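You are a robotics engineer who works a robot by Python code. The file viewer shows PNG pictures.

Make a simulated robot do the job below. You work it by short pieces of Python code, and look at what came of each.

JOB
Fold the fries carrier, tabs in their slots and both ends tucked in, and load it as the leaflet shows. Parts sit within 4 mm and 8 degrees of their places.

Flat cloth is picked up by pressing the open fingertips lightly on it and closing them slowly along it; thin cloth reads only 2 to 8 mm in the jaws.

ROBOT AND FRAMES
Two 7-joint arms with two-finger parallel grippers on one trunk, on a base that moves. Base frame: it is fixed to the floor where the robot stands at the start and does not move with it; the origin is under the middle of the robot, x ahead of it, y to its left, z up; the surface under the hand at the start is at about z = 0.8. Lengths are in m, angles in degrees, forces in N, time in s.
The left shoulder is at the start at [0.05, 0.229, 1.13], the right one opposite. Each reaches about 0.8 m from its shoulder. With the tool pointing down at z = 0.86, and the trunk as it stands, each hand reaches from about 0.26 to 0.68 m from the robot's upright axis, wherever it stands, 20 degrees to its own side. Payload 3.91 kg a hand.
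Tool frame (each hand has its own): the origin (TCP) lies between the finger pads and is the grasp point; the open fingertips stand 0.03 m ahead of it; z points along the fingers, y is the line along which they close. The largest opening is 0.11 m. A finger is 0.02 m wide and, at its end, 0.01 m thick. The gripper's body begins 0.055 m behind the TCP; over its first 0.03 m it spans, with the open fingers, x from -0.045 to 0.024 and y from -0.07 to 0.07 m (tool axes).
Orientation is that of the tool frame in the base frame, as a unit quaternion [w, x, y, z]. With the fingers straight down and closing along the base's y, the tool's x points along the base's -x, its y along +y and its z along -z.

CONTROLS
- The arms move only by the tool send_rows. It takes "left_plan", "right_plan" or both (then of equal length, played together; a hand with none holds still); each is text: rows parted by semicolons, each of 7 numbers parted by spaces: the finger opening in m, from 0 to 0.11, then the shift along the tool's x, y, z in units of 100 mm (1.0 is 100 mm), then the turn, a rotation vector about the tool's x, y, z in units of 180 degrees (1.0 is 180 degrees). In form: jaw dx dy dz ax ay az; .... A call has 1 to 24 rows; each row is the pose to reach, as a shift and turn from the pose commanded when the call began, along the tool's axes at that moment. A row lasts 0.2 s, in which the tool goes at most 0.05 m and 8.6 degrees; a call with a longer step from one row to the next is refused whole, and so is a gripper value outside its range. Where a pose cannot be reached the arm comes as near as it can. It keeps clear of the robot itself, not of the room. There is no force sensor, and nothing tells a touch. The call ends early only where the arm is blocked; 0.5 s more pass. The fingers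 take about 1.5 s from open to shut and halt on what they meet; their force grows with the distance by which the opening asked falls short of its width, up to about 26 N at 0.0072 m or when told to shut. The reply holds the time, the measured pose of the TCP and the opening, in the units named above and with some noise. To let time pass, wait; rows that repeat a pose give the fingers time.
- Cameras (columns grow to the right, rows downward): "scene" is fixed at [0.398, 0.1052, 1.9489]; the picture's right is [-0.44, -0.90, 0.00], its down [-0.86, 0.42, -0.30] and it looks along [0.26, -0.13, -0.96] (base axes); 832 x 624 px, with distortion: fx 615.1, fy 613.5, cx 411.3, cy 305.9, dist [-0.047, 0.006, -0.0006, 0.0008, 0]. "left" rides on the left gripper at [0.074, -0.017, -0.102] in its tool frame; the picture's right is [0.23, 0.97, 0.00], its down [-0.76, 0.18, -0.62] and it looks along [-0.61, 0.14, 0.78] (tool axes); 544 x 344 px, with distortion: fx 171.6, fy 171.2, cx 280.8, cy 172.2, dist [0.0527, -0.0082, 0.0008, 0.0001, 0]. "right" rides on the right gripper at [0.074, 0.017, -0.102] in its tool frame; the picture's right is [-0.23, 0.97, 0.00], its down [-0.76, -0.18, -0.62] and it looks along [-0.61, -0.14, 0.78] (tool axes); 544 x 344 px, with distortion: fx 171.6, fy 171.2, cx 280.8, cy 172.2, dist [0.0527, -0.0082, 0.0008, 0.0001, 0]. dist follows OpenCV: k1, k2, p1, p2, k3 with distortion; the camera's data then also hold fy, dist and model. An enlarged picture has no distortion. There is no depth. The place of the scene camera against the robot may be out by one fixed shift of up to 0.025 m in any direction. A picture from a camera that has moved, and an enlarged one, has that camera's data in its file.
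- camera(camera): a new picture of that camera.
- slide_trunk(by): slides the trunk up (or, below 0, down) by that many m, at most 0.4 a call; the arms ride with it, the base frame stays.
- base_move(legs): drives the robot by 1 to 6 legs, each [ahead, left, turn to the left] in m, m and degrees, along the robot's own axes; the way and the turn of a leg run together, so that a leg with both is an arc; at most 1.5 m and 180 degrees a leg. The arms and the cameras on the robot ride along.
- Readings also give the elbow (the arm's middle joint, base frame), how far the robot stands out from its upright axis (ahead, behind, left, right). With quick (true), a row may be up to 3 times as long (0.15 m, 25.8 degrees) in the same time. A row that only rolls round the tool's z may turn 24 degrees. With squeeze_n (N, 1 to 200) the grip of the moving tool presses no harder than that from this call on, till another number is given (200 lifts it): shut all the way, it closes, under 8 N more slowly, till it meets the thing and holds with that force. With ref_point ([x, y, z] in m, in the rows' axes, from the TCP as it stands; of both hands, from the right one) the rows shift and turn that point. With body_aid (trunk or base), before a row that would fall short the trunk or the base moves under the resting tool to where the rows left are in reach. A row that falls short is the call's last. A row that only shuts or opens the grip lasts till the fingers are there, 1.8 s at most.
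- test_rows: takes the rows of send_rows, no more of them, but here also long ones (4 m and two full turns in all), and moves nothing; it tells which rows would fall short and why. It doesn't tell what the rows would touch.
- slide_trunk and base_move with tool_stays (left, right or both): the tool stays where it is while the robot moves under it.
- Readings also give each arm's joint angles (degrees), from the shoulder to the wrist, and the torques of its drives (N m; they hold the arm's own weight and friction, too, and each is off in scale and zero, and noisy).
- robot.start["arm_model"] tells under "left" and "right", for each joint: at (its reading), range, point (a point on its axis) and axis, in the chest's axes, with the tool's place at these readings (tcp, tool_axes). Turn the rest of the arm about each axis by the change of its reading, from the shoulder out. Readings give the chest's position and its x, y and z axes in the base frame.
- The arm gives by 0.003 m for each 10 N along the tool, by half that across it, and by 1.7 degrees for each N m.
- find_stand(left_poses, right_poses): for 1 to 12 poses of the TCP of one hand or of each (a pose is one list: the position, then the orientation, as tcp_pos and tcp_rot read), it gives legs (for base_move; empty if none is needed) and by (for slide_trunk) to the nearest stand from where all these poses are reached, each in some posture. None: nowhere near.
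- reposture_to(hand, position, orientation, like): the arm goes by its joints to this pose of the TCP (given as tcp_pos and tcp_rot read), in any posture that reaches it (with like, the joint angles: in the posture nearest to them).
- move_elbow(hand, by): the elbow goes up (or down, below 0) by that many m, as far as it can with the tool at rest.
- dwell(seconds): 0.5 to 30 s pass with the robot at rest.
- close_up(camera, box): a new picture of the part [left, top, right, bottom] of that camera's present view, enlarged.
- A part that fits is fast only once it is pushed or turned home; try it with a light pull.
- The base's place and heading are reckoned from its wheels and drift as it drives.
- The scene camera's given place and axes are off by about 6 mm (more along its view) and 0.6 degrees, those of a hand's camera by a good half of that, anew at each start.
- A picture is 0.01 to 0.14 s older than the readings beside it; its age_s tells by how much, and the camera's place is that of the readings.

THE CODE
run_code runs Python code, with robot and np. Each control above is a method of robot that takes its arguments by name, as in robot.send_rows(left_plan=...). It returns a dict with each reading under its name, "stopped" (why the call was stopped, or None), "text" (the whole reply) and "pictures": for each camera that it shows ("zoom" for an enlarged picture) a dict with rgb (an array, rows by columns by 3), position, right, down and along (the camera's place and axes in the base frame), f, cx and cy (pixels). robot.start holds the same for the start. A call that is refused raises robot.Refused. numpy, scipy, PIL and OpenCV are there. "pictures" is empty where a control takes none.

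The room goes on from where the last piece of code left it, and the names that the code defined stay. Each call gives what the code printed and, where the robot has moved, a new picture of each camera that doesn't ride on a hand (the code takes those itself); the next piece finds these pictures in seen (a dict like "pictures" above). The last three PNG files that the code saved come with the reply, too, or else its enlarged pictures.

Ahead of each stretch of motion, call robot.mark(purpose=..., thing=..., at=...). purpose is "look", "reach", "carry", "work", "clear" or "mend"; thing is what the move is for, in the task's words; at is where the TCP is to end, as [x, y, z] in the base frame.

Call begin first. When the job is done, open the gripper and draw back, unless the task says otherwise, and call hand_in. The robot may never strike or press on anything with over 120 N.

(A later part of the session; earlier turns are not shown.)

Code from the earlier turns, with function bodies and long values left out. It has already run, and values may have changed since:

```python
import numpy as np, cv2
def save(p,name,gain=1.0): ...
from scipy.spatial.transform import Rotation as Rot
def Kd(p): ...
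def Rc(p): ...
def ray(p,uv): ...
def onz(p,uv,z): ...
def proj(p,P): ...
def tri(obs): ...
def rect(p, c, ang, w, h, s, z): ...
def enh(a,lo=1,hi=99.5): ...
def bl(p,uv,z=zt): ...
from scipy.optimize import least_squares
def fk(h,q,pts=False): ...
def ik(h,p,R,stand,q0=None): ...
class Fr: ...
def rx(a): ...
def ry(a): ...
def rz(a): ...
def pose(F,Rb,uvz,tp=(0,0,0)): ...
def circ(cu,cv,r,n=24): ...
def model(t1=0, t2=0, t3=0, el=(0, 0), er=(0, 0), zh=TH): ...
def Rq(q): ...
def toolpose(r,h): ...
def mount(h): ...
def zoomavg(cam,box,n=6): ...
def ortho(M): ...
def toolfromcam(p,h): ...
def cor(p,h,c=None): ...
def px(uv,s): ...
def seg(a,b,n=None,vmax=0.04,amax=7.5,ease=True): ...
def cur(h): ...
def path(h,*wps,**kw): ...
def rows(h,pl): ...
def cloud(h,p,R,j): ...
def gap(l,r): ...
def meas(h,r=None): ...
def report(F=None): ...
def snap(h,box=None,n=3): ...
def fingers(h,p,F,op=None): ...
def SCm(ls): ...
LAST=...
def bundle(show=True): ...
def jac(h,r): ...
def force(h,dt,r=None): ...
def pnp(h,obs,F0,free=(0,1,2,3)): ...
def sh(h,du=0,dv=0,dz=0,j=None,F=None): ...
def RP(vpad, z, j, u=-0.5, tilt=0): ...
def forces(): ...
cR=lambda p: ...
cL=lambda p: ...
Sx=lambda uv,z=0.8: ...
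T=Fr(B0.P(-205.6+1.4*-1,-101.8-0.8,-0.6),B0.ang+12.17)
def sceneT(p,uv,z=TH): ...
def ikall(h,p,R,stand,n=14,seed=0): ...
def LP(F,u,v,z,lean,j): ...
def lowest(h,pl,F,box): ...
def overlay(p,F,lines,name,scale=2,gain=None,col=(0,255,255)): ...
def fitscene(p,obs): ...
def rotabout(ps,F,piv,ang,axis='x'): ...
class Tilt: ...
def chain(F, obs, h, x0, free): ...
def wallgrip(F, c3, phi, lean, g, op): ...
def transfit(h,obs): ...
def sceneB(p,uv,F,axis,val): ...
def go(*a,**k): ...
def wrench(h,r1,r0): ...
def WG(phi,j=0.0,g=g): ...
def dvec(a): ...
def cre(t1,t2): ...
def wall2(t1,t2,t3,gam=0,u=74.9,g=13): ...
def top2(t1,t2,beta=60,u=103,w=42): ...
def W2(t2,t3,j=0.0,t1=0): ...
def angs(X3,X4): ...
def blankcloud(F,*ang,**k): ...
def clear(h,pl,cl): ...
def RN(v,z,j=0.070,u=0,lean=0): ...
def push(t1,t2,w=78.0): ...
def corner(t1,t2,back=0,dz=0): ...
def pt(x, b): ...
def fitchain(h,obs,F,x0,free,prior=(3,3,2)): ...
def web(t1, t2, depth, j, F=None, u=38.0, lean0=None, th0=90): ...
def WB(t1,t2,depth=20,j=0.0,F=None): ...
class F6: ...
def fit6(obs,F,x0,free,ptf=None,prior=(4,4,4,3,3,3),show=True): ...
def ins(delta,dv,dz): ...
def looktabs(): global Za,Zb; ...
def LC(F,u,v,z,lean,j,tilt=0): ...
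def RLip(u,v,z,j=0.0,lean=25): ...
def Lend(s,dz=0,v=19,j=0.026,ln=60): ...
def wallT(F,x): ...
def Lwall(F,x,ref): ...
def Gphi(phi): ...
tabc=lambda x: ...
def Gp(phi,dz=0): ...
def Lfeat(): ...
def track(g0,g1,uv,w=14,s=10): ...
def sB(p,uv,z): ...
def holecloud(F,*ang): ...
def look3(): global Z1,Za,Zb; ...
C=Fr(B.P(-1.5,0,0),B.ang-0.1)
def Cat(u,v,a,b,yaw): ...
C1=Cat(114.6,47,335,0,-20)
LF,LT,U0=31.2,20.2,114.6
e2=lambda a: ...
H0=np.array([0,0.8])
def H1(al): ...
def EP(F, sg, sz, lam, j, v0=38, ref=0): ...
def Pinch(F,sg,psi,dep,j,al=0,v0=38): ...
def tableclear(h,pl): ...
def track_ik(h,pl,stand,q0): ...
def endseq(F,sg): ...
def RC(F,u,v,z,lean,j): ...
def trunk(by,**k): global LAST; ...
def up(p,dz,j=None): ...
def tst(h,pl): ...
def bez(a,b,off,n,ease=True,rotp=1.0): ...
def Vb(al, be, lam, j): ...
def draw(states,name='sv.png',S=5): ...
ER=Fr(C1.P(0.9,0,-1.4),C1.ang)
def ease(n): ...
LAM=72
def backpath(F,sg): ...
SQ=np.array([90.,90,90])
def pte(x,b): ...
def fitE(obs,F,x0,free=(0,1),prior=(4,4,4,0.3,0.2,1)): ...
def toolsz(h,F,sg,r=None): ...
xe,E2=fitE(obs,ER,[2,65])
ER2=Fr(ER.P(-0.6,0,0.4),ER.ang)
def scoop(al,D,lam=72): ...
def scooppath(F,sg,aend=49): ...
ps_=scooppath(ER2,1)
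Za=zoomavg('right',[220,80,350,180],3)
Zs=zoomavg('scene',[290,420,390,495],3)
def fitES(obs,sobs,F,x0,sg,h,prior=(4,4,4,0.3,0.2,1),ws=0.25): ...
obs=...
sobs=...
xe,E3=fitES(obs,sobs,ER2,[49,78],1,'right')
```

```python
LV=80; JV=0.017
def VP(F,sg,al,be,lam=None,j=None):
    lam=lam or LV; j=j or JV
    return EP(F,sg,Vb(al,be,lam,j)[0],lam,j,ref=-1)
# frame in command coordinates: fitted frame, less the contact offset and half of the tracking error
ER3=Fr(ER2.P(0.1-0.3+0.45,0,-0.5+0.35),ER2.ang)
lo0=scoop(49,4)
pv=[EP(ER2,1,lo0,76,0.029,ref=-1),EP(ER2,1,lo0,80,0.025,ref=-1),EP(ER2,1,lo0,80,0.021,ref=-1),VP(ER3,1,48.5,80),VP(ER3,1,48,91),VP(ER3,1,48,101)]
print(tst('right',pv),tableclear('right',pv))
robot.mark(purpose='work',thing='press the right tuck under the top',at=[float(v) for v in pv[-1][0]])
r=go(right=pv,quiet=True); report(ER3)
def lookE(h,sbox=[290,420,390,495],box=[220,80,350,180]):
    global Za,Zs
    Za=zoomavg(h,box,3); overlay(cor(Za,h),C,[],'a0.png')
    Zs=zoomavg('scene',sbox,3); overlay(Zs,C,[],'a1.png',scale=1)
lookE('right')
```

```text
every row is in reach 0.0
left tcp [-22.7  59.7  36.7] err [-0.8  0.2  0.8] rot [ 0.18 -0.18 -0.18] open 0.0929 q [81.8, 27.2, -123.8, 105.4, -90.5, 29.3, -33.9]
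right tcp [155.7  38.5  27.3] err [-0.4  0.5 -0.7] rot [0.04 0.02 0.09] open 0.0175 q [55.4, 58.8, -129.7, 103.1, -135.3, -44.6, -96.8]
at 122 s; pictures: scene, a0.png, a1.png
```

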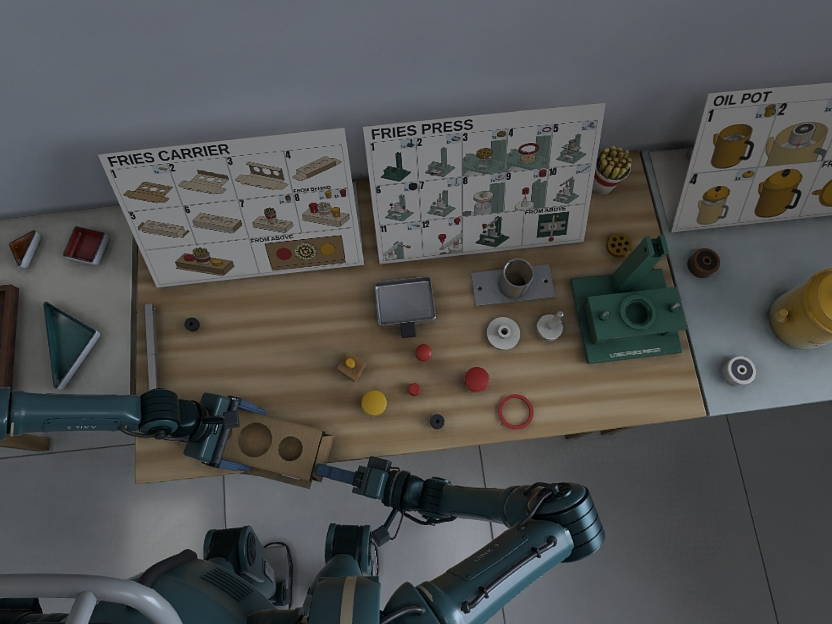

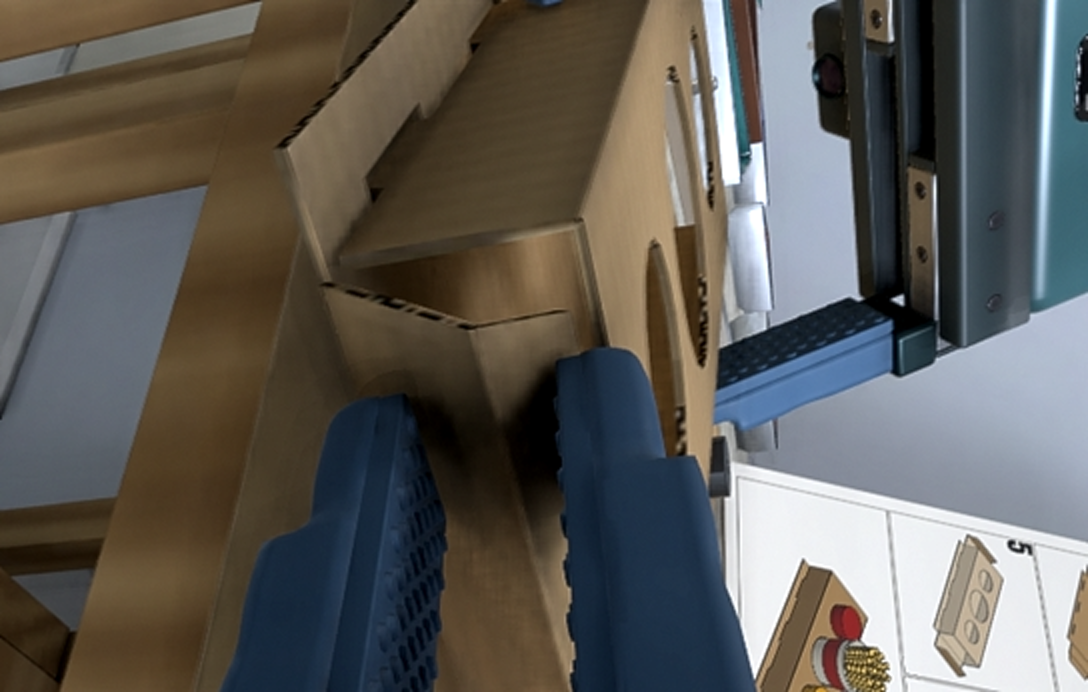

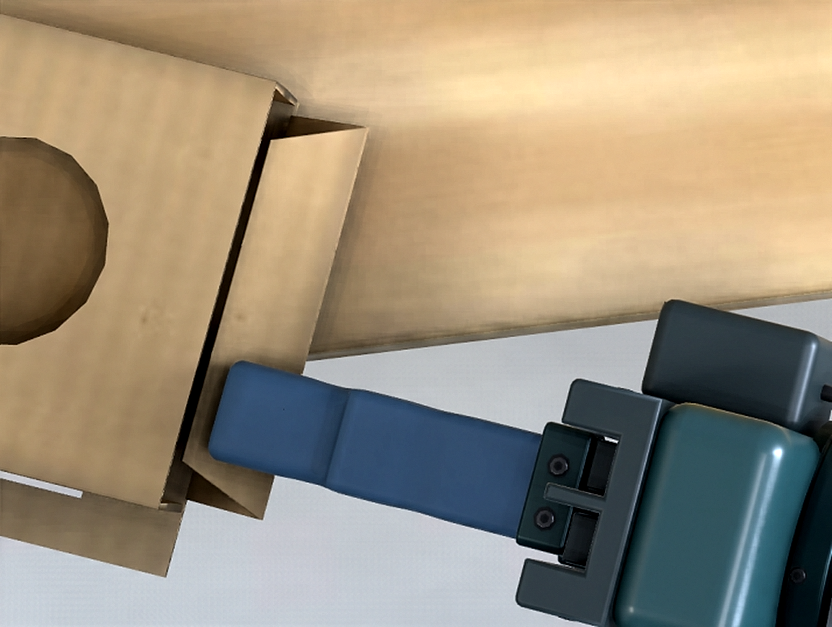

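```python
obs=[(Za,px((286,150),2),(0,113,0)),(Za,px((327,286),2),('f',1,0,16.8)),(Za,px((472,327),2),('f',1,LF,16.8)),(Za,px((567,312),2),('t',1,LT,24.9,-0.8)),(Za,px((583,220),2),(2,113,90.4))]
sobs=[(Zs,(274,82),(2,113,0)),(Zs,(160,506),(2,113,90.4)),(Zs,(165,576),(0,113,0)),(Zs,(367,128),('t',1,0,102.5,-0.8)),(Zs,(262,518),('t',1,0,16.8,-0.8)),(Zs,(271,140),('t',1,LT,94.7,-0.8)),(Zs,(183,462),('t',1,LT,24.9,-0.8))]
xe,E4=fitES(obs,sobs,ER3,[48,101],1,'right')
Zc=zoomavg('right',[265,105,325,150],3); overlay(cR(Zc),E4,[],'a0.png',gain=2.0)
overlay(cR(Zc),E4,SCm(model(90,90,90,er=tuple(xe),zh=0.8)),'a1.png',gain=2.0)
```

```text
res [ 0.7  0.7 -0.5 -1.  -1.3  0.5  0.4 -0.1  0.8 -0.2 -0.9  1.2  0.7  0.6 -0.8 -0.  -0.  -0.7 -0.5  0.6  0.7 -0.6  0.7 -1. ] 
sd [1.13 1.3  0.59 0.26 0.19 0.65 0.34 1.18]
angles [ 49.5 111.9] tip [ 1.1 31. ] H0 offset s,z [-0.3  1. ] fingers lo,up [array([13.3, 12.5]), array([10.3, 29.7])]
at 122 s; pictures: a0.png, a1.png
```

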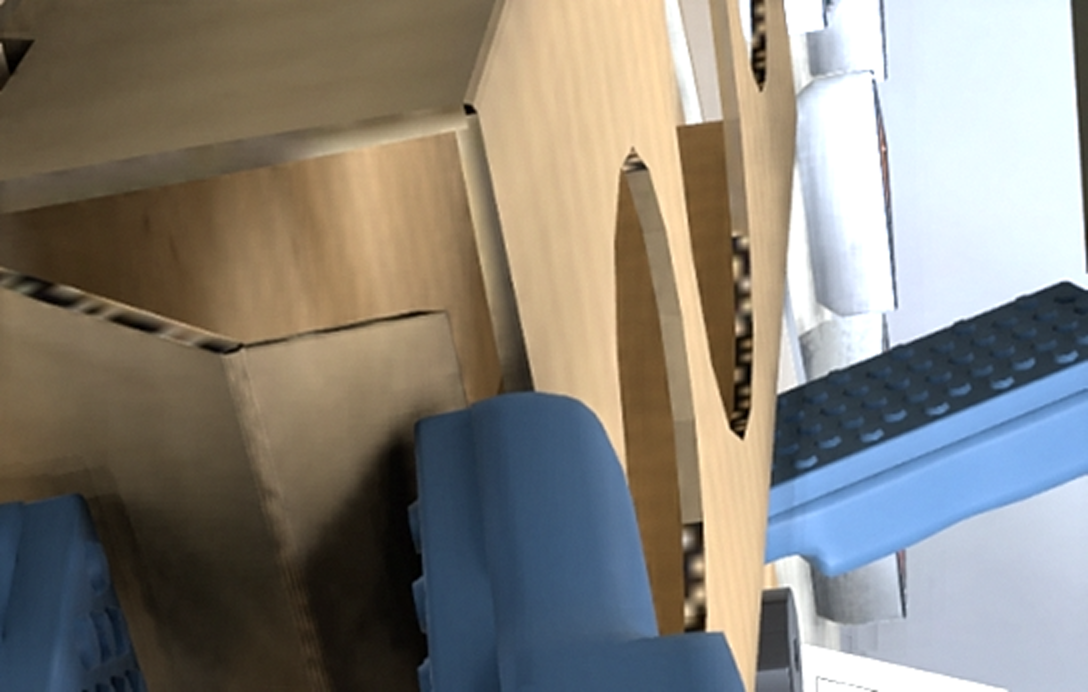

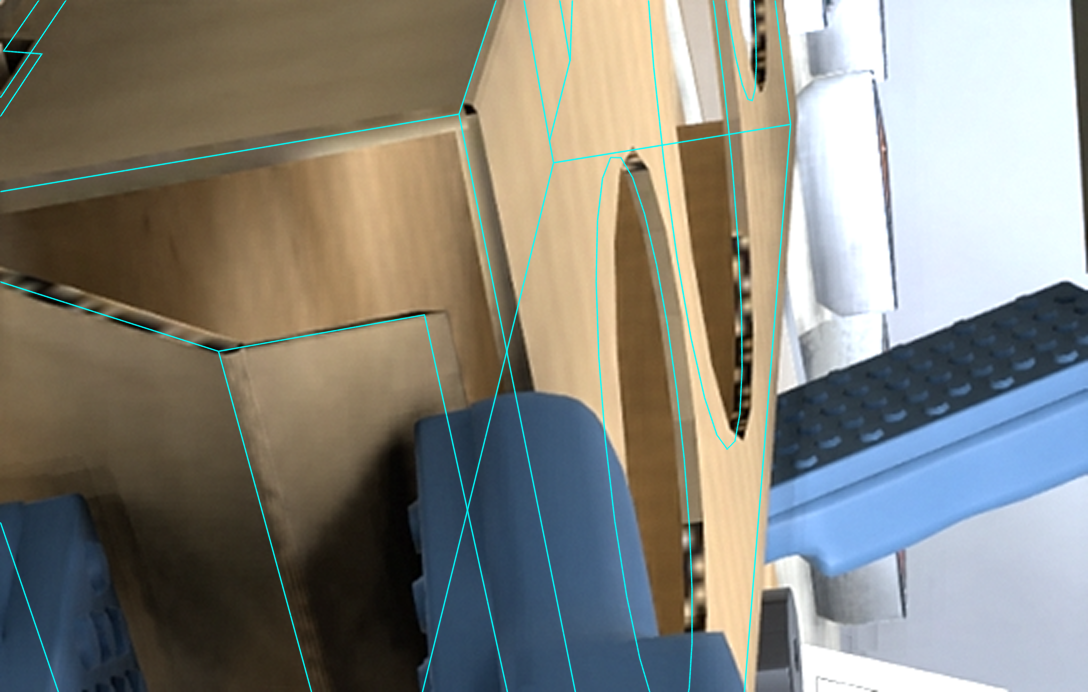

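```python
def cloud(h,p,R,j):
    P=[]
    def box(x0,x1,y0,y1,z0,z1,st=8):
        g=np.stack(np.meshgrid(*[np.linspace(a,b,max(2,int(abs(b-a)/st)+1)) for a,b in((x0,x1),(y0,y1),(z0,z1))]),-1).reshape(-1,3); P.append(g)
    hj=j*500
    for s in(-1,1): box(-10,10,s*hj,s*(hj+10),0,30,5); box(-10,10,s*hj,s*(hj+16),-55,0)
    box(-27,27,-70,70,-85,-50); box(-58,-27,-35,35,-125,-62); box(-30,35,-66,66,-125,-85,12); box(-52,52,-52,52,-245,-125,14)
    cy=17 if h=='right' else -17
    box(62,105,cy-16,cy+16,-138,-92); box(35,75,cy-10,cy+10,-145,-120)
    return p+np.concatenate(P)@R.T/1000
def shiftE(ps,F,sg,d,j=None): return (ps[0]+F.M@np.array([sg*d[0],0,d[1]])/1000,ps[1],ps[2] if j is None else j)
c0=cur('right'); l0=Vb(xe[0],xe[1],LV,0.0175)[0]
pv=[shiftE(c0,ER3,1,Vb(al,be,LV,0.0175)[0]-l0) for al,be in((52.5,109.5),(56.5,106.5),(61,103))]
print([np.round(Vb(al,be,LV,0.0175)[0],1) for al,be in((xe[0],xe[1]),(52.5,109.5),(56.5,106.5),(61,103))],tableclear('right',pv))
r=go(right=pv,quiet=True); report(ER3); lookE('right')
```

```text
[array([10.9, 12.3]), array([10.3, 13. ]), array([ 9.5, 13.7]), array([ 8.5, 14.5])] 3.8363687171970584
left tcp [-22.6  59.8  36.9] err [-0.7  0.3  1. ] rot [ 0.19 -0.34 -0.02] open 0.0929 q [81.8, 27.3, -123.7, 105.4, -90.2, 29.3, -34.2]
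right tcp [152.3  37.8  29.7] err [-1.3 -0.2 -0.5] rot [ 0.06  0.02 -0.06] open 0.0178 q [55.7, 59.0, -129.6, 103.8, -135.1, -43.8, -96.9]
at 124 s; pictures: scene, a0.png, a1.png
```

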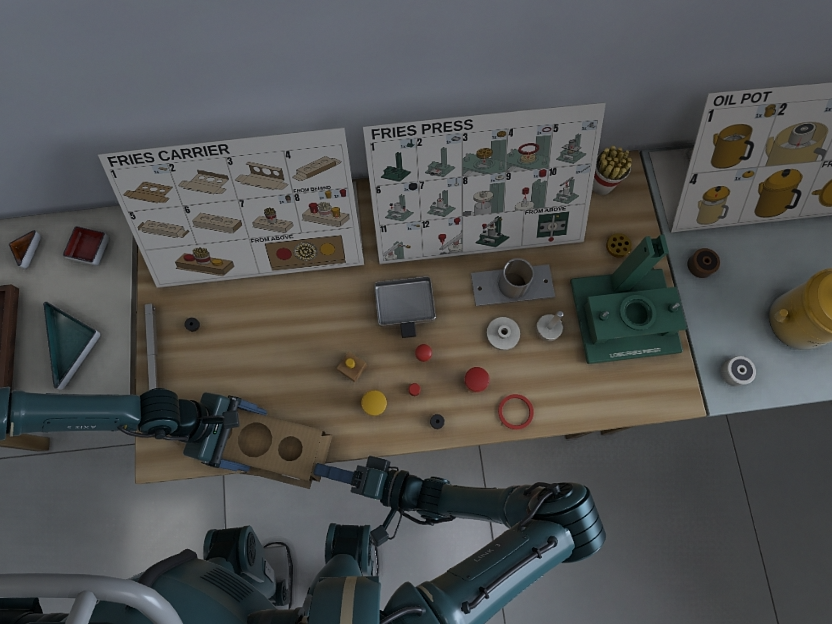

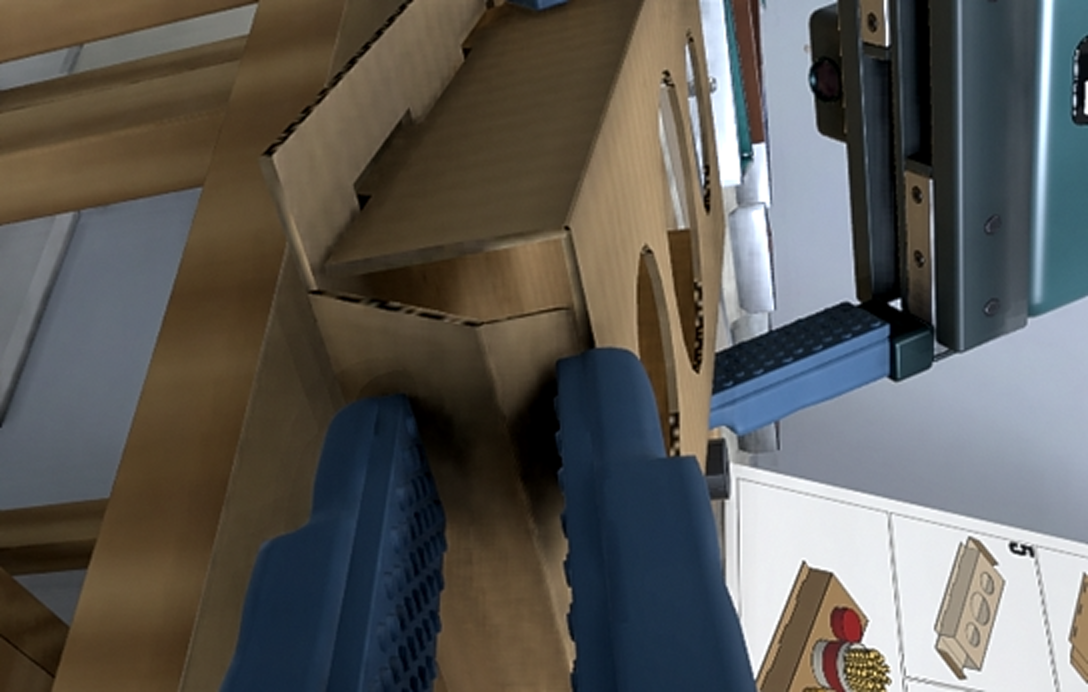

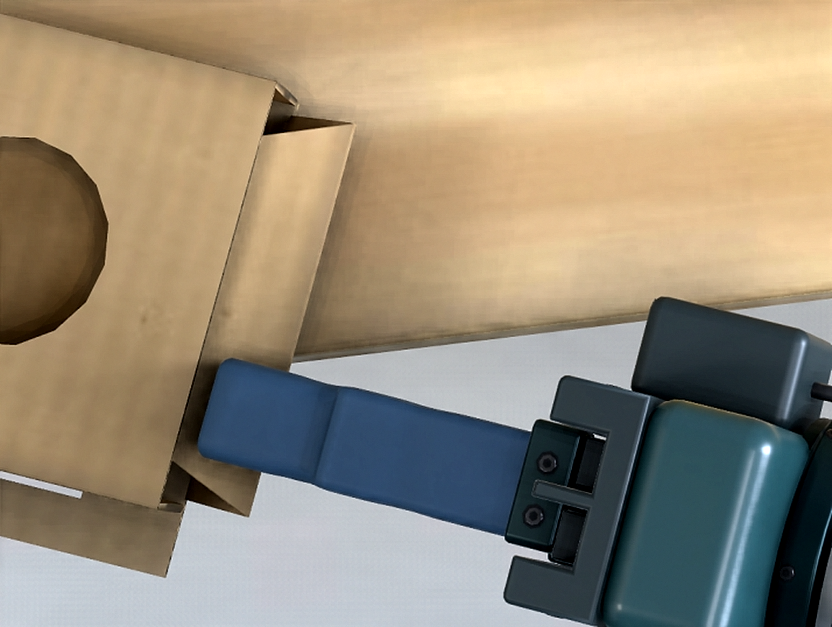

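```python
ER4=Fr(ER3.P(-0.3,0,1.0),ER3.ang); print(toolsz('right',ER4,1))
pv=[EP(ER4,1,p,l,j,ref=-1) for p,l,j in(((8.6,17.0),80,0.017),((7.5,19.5),78,0.024),((5.8,21.5),76,0.030),((2.8,22.5),74,0.030),((-0.2,22.5),73,0.030))]
print([round(tableclear('right',[p]),1) for p in pv],clear('right',pv,blankcloud(ER4,90,90,90)),tst('right',pv))
```

```text
[array([10. , 14.7]), array([ 6.9, 32.2])]
[np.float64(6.7), np.float64(9.9), np.float64(11.8), np.float64(12.8), np.float64(12.8)] [ 6.  8. 15. 14. 13.] every row is in reach
at 124 s; pictures: scene
```

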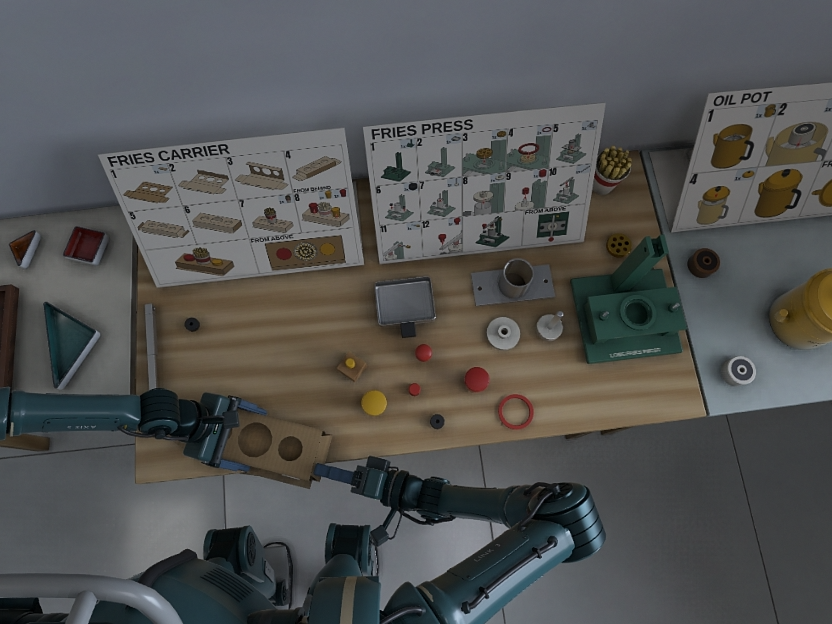

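```python
robot.mark(purpose='work',thing='push the right end flap shut',at=[float(v) for v in pv[-1][0]])
rA=LAST
r=go(right=pv,quiet=True); report(ER4); print(toolsz('right',ER4,1)); lookE('right')
```

```text
left tcp [-23.8  59.9  35.5] err [-2.2  0.4  0.6] rot [ 0.09 -0.54 -0.05] open 0.0929 q [81.8, 27.5, -123.6, 105.4, -89.8, 29.3, -34.8]
right tcp [139.5  38.5  43.4] err [ 0.8  0.5 -2.2] rot [-0.2  -0.53  0.09] open 0.0303 q [59.9, 62.0, -128.4, 112.4, -132.0, -29.7, -98.3]
[array([ 0.9, 20. ]), array([-8.2, 48.9])]
at 125 s; pictures: scene, a0.png, a1.png
```

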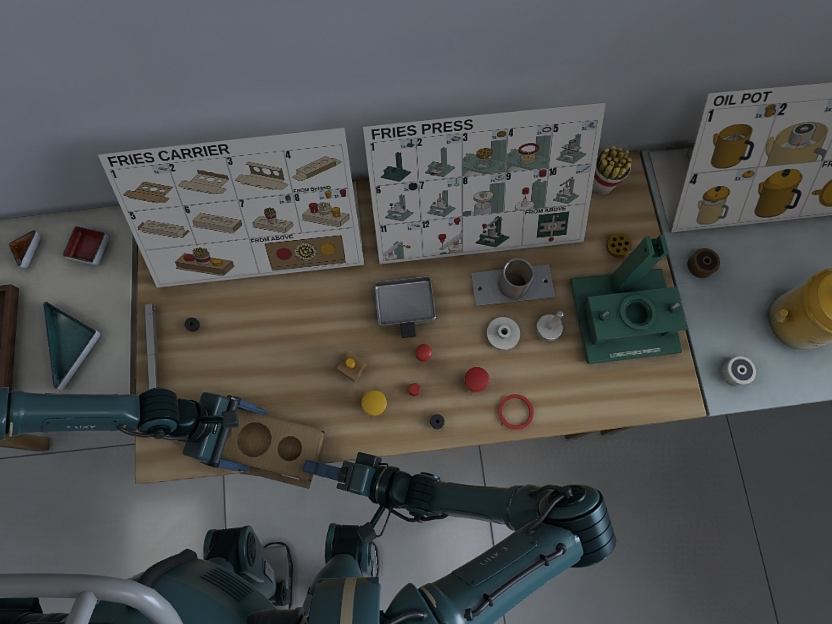

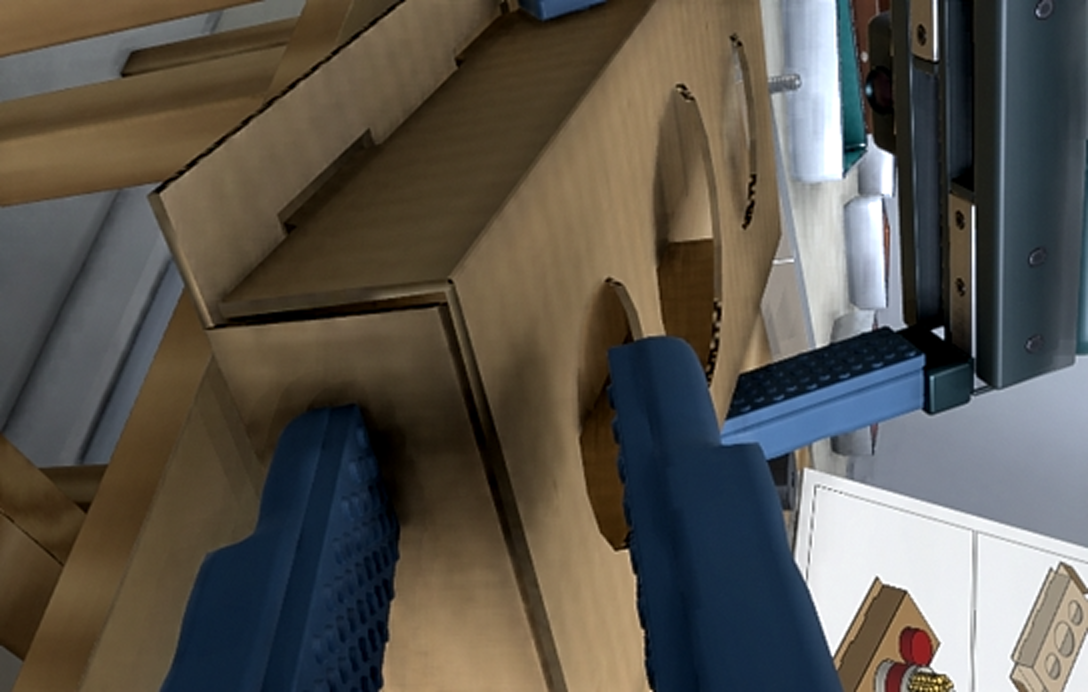

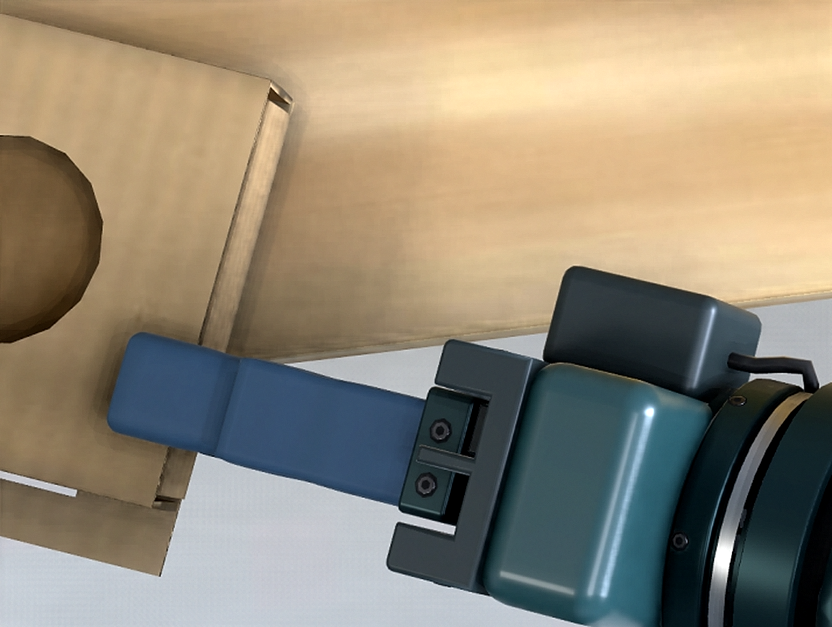

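```python
pv=path('right',EP(ER4,1,(16,34),70,0.045,ref=-1)+(3,),ease=False)
robot.mark(purpose='clear',thing='right end flap',at=[float(v) for v in pv[-1][0]])
r=go(right=pv,quiet=True); report(ER4); lookE('right',box=[200,80,350,195])
```

```text
left tcp [-20.2  59.4  34.7] err [ 1.4 -0.1 -0.2] rot [ 0.15 -0.17 -0.08] open 0.0929 q [81.8, 27.1, -123.8, 105.4, -90.6, 29.3, -33.7]
right tcp [150.7  38.   65.4] err [-0.4  0.   0. ] rot [-0.15 -0.04 -0.04] open 0.0453 q [65.1, 67.0, -130.7, 118.0, -134.6, -25.0, -95.6]
at 126 s; pictures: scene, a0.png, a1.png
```

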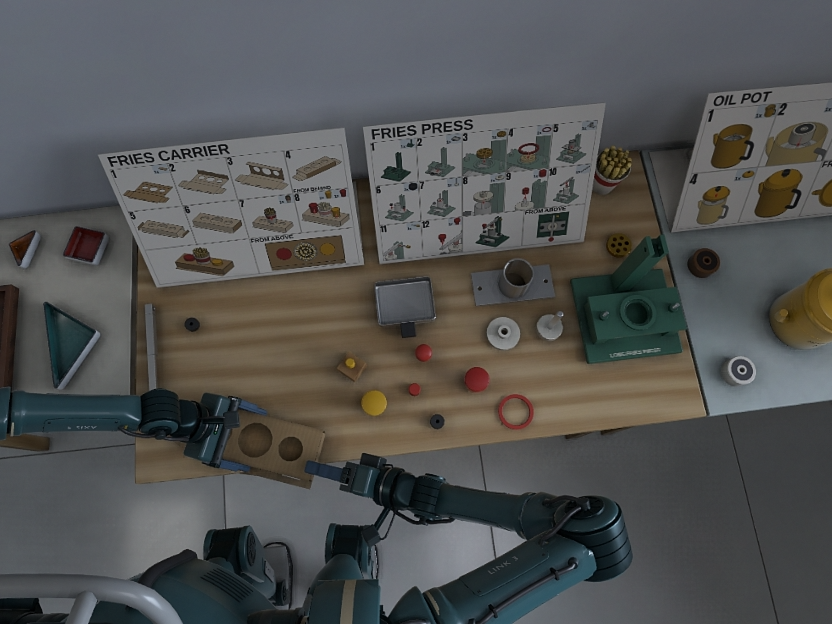

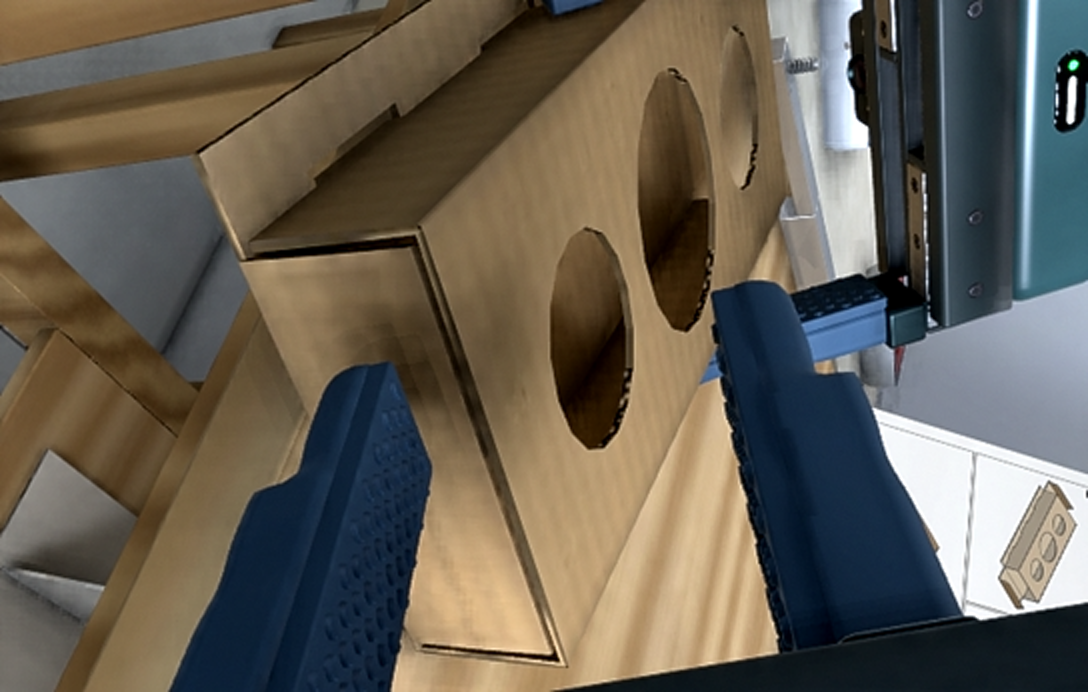

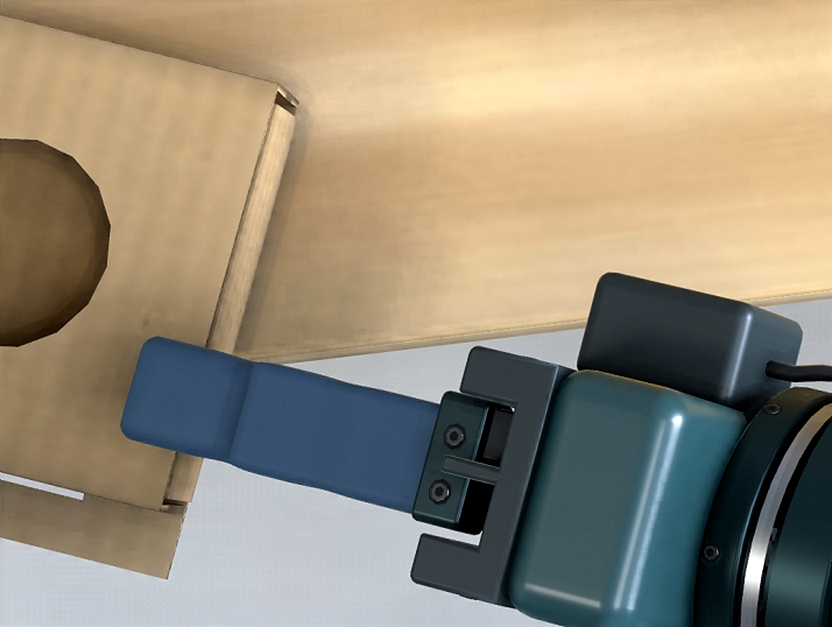

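```python
C1a=Fr(C1.P(0.3,0,0),C1.ang)
C2=Cat(-114.6,47,112,0,20)
def endcloud(F,sg,al,be):
    P=[]
    for a_,b_ in((H0,H1(al)),(H1(al),H1(al)+LT*e2(al+be))):
        for k in np.linspace(0,1,8):
            q=a_+(b_-a_)*k
            for v in np.linspace(17,102,20): P.append([sg*(U0+q[0]),v,q[1]])
    return F.o+np.array(P)@F.M.T/1000
cc=np.vstack([blankcloud(C1a,90,90,90),endcloud(C1a,-1,0,0),endcloud(C1a,1,90,90)])
# left: open, rise, swing out
cl_=cur('left'); l1=(cl_[0],cl_[1],0.11); l2=LC(C1,-42,59.5,52,30,0.11)
hovL=Pinch(C2,-1,25,42,0.024)
def mkL(off,rp=1.0,n=11):
    b=bez(l2,hovL,np.array(off),n,rotp=rp); return [l1]+seg(l1,l2,3,ease=False)+[p[:2]+(max(0.024,0.11-0.012*(i+1)),) for i,p in enumerate(b)]
def fullend(F,sg):
    return [Pinch(F,sg,25,5.5,0.024)]+[Pinch(F,sg,p,5.5,0) for p in (50,75,97)]+[Pinch(F,sg,p,27,0.029) for p in (80,50,20)]+[EP(F,sg,(27,-3),75,0.029,ref=-1),EP(F,sg,(12,13),80,0.017,ref=-1)]
for off in ([0,0,0],[0,-25,15],[0,-50,15],[20,-50,25]):
    pl=mkL(T.M@np.array(off)/1000); print(off,tst('left',pl+fullend(C2,-1))[:170],clear('left',pl,cc)[3:].min())
r2=RC(C1a,42,60,56,30,0.11); r3=RC(C1a,15,60,4.2,30,0.11)
for dz in (15,35):
    pr=bez(cur('right'),r2,np.array([0,0,dz/1000]),15); pr=[p[:2]+(min(0.11,0.045+0.008*(i+1)),) for i,p in enumerate(pr)]+seg(r2,r3,4,ease=False)
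    print(tst('right',pr+[RC(C2,15,60,4.2,30,0)]),clear('right',pr,cc))
```

```text
[0, 0, 0] every row is in reach 10.0
[0, -25, 15] every row is in reach 19.0
[0, -50, 15] every row is in reach 19.0
[20, -50, 25] every row is in reach 19.0
right hand would fall short: row 20 (row 20: joint 3, 7 at its end (1 is at the shoulder); short by 0.008 m and 15.0 degrees; another posture of the arm reaches the last pose; with body_aid the robot looks for a place from which the rows are in reach) [14. 10.  5.  1.  1.  0.  1.  1.  3.  8. 12. 16. 19. 21. 22. 12.  9.  9.  9.]
right hand would fall short: row 20 (row 20: joint 3, 7 at its end (1 is at the shoulder); short by 0.008 m and 15.0 degrees; another posture of the arm reaches the last pose; with body_aid the robot looks for a place from which the rows are in reach) [14. 11.  9.  8.  8. 10. 12. 15. 19. 23. 26. 27. 26. 24. 22. 12.  9.  9.  9.]
at 126 s; pictures: scene
```

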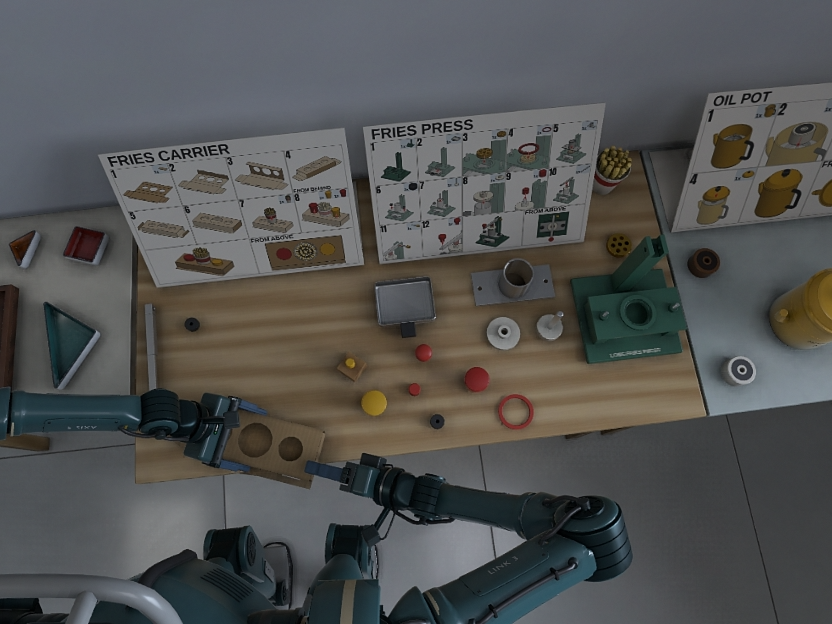

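```python
def mkR(lam,s,z,roll,n1=5,n2=11):
    w=(EP(C1a,1,(s,z),lam,0.075,v0=45)); w=(w[0],w[1]@rz(roll),0.075)
    return path('right',w+(n1,),r2+(n2,),ease=False)+seg(r2,r3,4,ease=False)
for lam,s,z,roll in [(35,10,80,0),(30,0,80,0),(20,0,80,0),(35,10,80,20),(35,10,80,-20),(40,15,80,0)]:
    pr=mkR(lam,s,z,roll); print(lam,s,z,roll,tst('right',pr+[RC(C2,15,60,4.2,30,0)])[:110],clear('right',pr,cc).min(), round(max(np.degrees(Rot.from_matrix(a[1].T@b[1]).magnitude()) for a,b in zip([cur('right')]+pr,pr)),1))
```

```text
35 10 80 0 every row is in reach 9.0 8.2
30 0 80 0 every row is in reach 9.0 8.2
20 0 80 0 every row is in reach 9.0 10.0
35 10 80 20 every row is in reach 9.0 8.0
35 10 80 -20 every row is in reach 7.0 10.0
40 15 80 0 every row is in reach 7.0 8.2
at 126 s; pictures: scene
```

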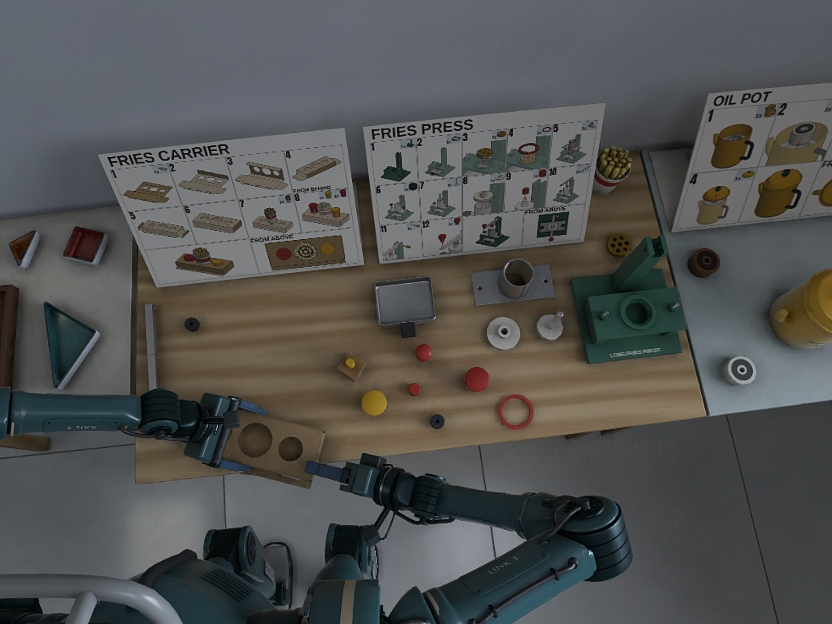

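```python
pr=mkR(35,10,80,20,5,10); pl=[l1]+mkL(T.M@np.array([0,-25,15])/1000,n=13)
print(len(pl),len(pr),clear('right',pr,cc).min(),clear('left',pl,cc)[4:].min(),round(tableclear('left',pl[5:]),1),round(max(np.degrees(Rot.from_matrix(a[1].T@b[1]).magnitude()) for a,b in zip([cur('right')]+pr,pr)),1))
go(left=pl,right=pr,test=True)
```

```text
18 19 9.0 19.0 25.4 8.0
rows 19 hand gap 0.101 7
every row is in reach
at 126 s; pictures: scene
```

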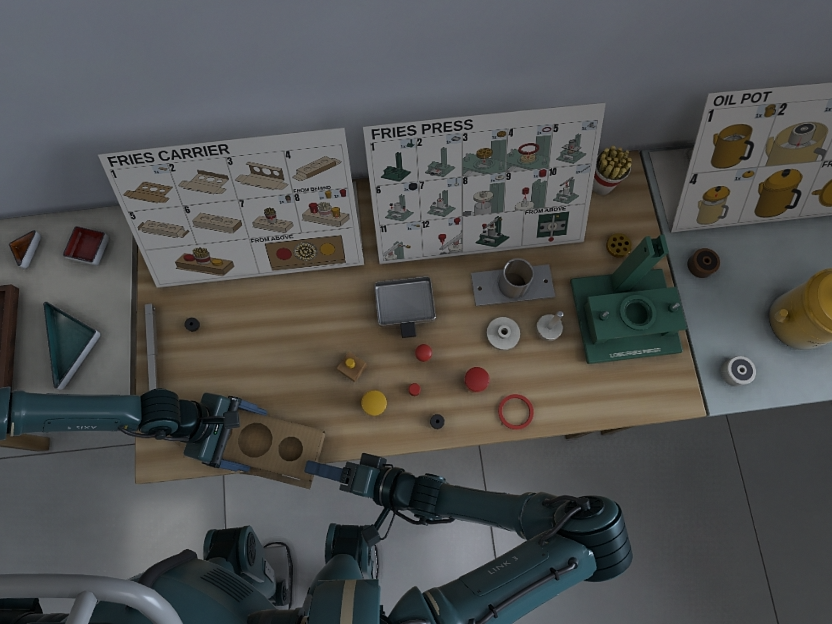

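```python
robot.mark(purpose='clear',thing='fries carrier',at=[float(v) for v in l1[0]])
r=go(left=[l1],quiet=True); print(r['left_opening'])
pl=mkL(T.M@np.array([0,-25,15])/1000,n=14)[1:]
robot.mark(purpose='reach',thing='fries carrier: clamp the tube with the right hand',at=[float(v) for v in pr[-1][0]])
r=go(left=pl,right=pr,quiet=True); report(C1a)
pr_=snap('right'); overlay(cR(pr_),C1a,SCm(model(90,90,90,er=(90,90),zh=0.8)),'r.png')
```

```text
0.1099
left tcp [-162.5  -98.3   32.2] err [ 0.9 -0.1  1. ] rot [ 0.04 -0.09 -0.24] open 0.0247 q [-7.5, 76.9, -61.0, 117.6, -162.0, -19.9, -80.7]
right tcp [21.  60.1 34.4] err [-0.4  0.1 -0.8] rot [-0.06 -0.24  0.  ] open 0.1101 q [42.1, 37.6, -82.6, 116.5, -135.5, 56.7, 4.0]
at 131 s; pictures: scene, r.png
```

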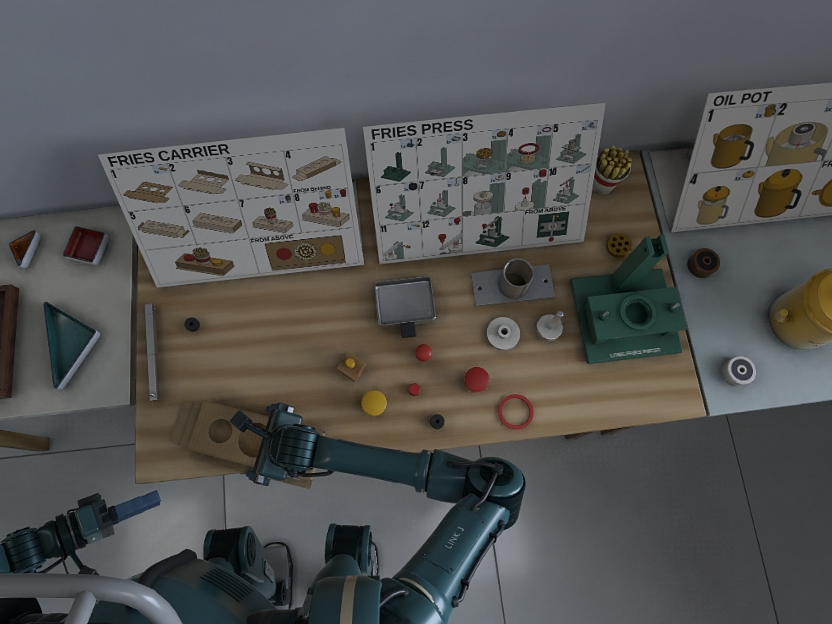

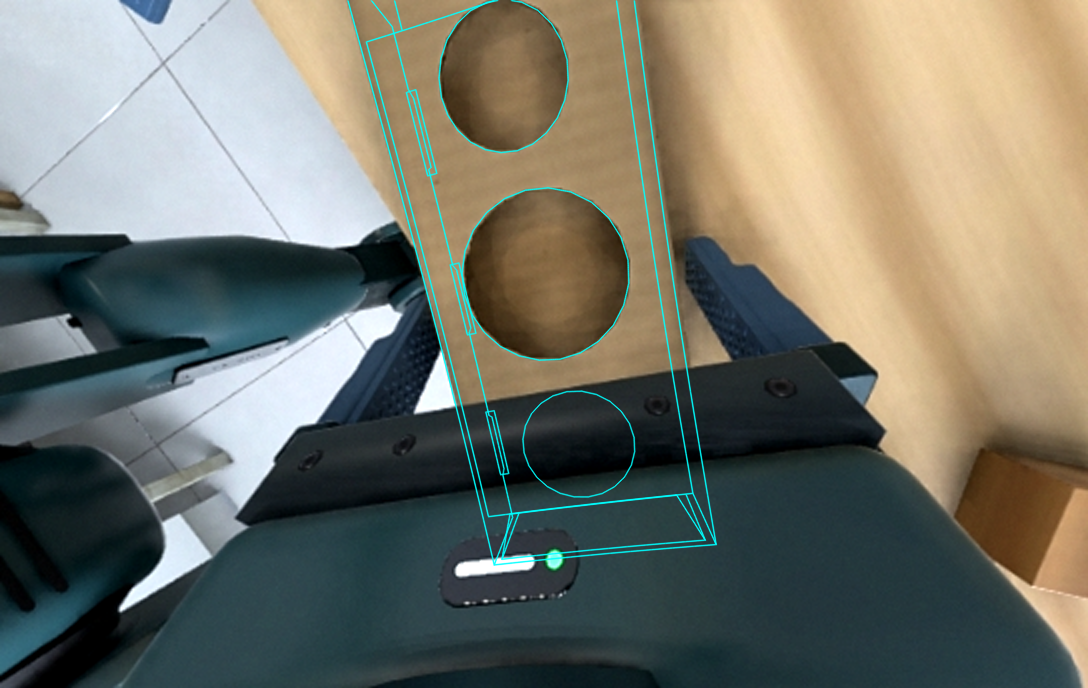

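```python
c=cur('right'); tg=RC(C2,15,60,4.2,30,0.0)
pr=path('right',up(c,4,0.0)+(1,),up(tg,4)+(8,),up(tg,-0.7)+(2,)); pr=[p[:2]+(0.0,) for p in pr]
print(tst('right',pr),tst('left',fullend(C2,-1)))
r=go(right=[c[:2]+(0.0,)],quiet=True); print('opening',r['right_opening'])
robot.mark(purpose='carry',thing='fries carrier: left flap over the table edge',at=[float(v) for v in pr[-1][0]])
r=go(right=pr,quiet=True); report(C2)
LB=[160,60,320,200]; SB=[150,425,250,500]
lookE('left',sbox=SB,box=LB)
```

```text
every row is in reach every row is in reach
opening 0.0929
left tcp [-210.5   37.3   32.3] err [ 0.6 -0.7  1.1] rot [-0.03 -0.09 -0.24] open 0.0247 q [-7.4, 76.8, -61.0, 117.5, -162.1, -19.9, -80.7]
right tcp [21.7 61.4 34.9] err [0.4 1.4 0.4] rot [ 0.05 -0.08 -0.  ] open 0.0929 q [54.7, 30.1, -88.4, 100.4, -100.5, 58.9, -49.7]
at 135 s; pictures: scene, a0.png, a1.png
```

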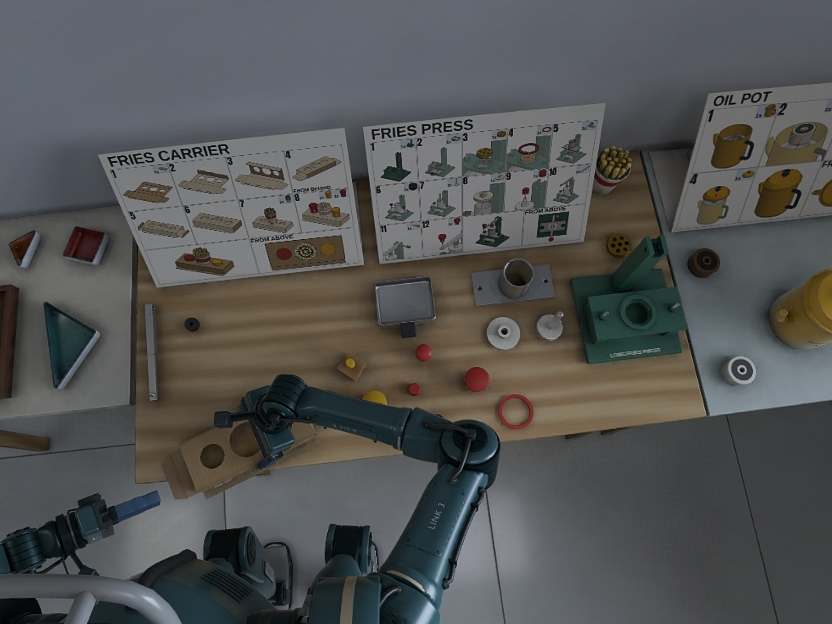

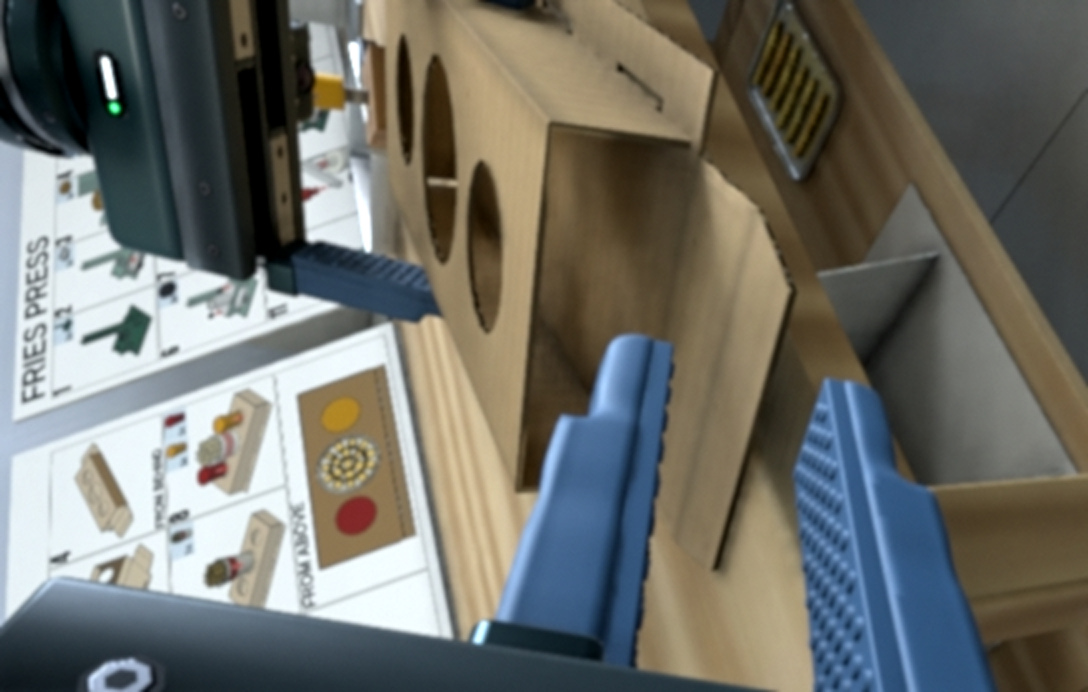

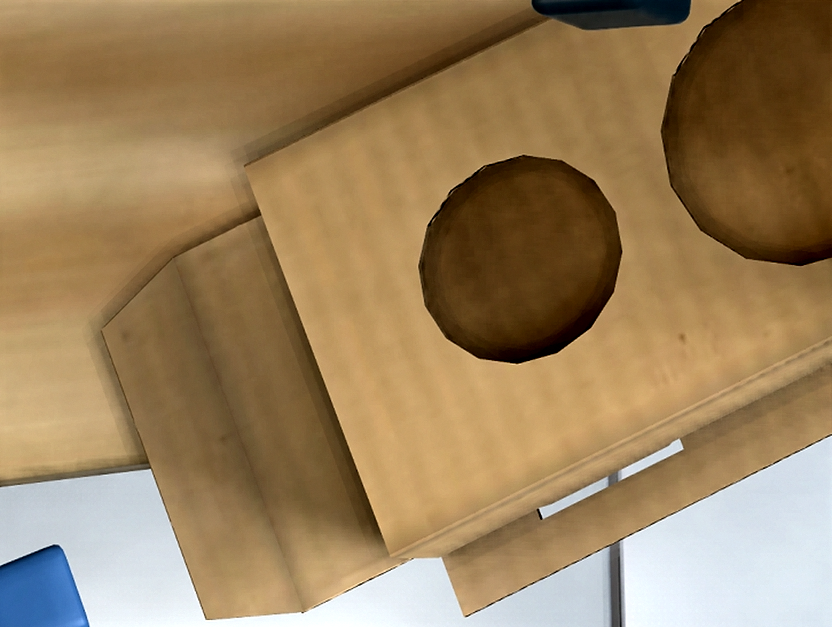

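```python
obs=[(Za,px((713,70),2),(0,-113,0)),(Za,px((701,157),2),(0,-113.2,16.6)),(Za,px((757,207),2),(0,-144,16.6)),(Za,px((790,289),2),(0,-164,24.6)),(Za,px((714,568),2),(0,-164,93.6)),
     (Za,px((548,123),2),(2,-113,90.4)),(Za,px((517,488),2),(2,-113,0))]
xe,EL1=fitE(obs,C2,[0,0],free=())
print('H0 in C2',C2.inv(EL1.P(-U0,38,0.8)),'H1',C2.inv(EL1.P(-145.8,38,0.8)))
overlay(cL(Za),EL1,SCm(model(90,90,90,er=(90,90),zh=0.8)),'a0.png')
```

```text
res [ 0.3  1.1 -1.6 -1.1 -0.   0.   1.   0.4  0.6 -0.1 -0.1 -0.3 -0.3 -0.3  0.6 -0.   0.  -0.   0.6  0.4] 
sd [0.66 0.77 0.52 0.2  0.18 0.29] angles [0. 0.]
H0 in C2 [-112.2803   37.0639    1.0611] H1 [-143.4796   36.8588    1.1251]
at 135 s; pictures: a0.png
```

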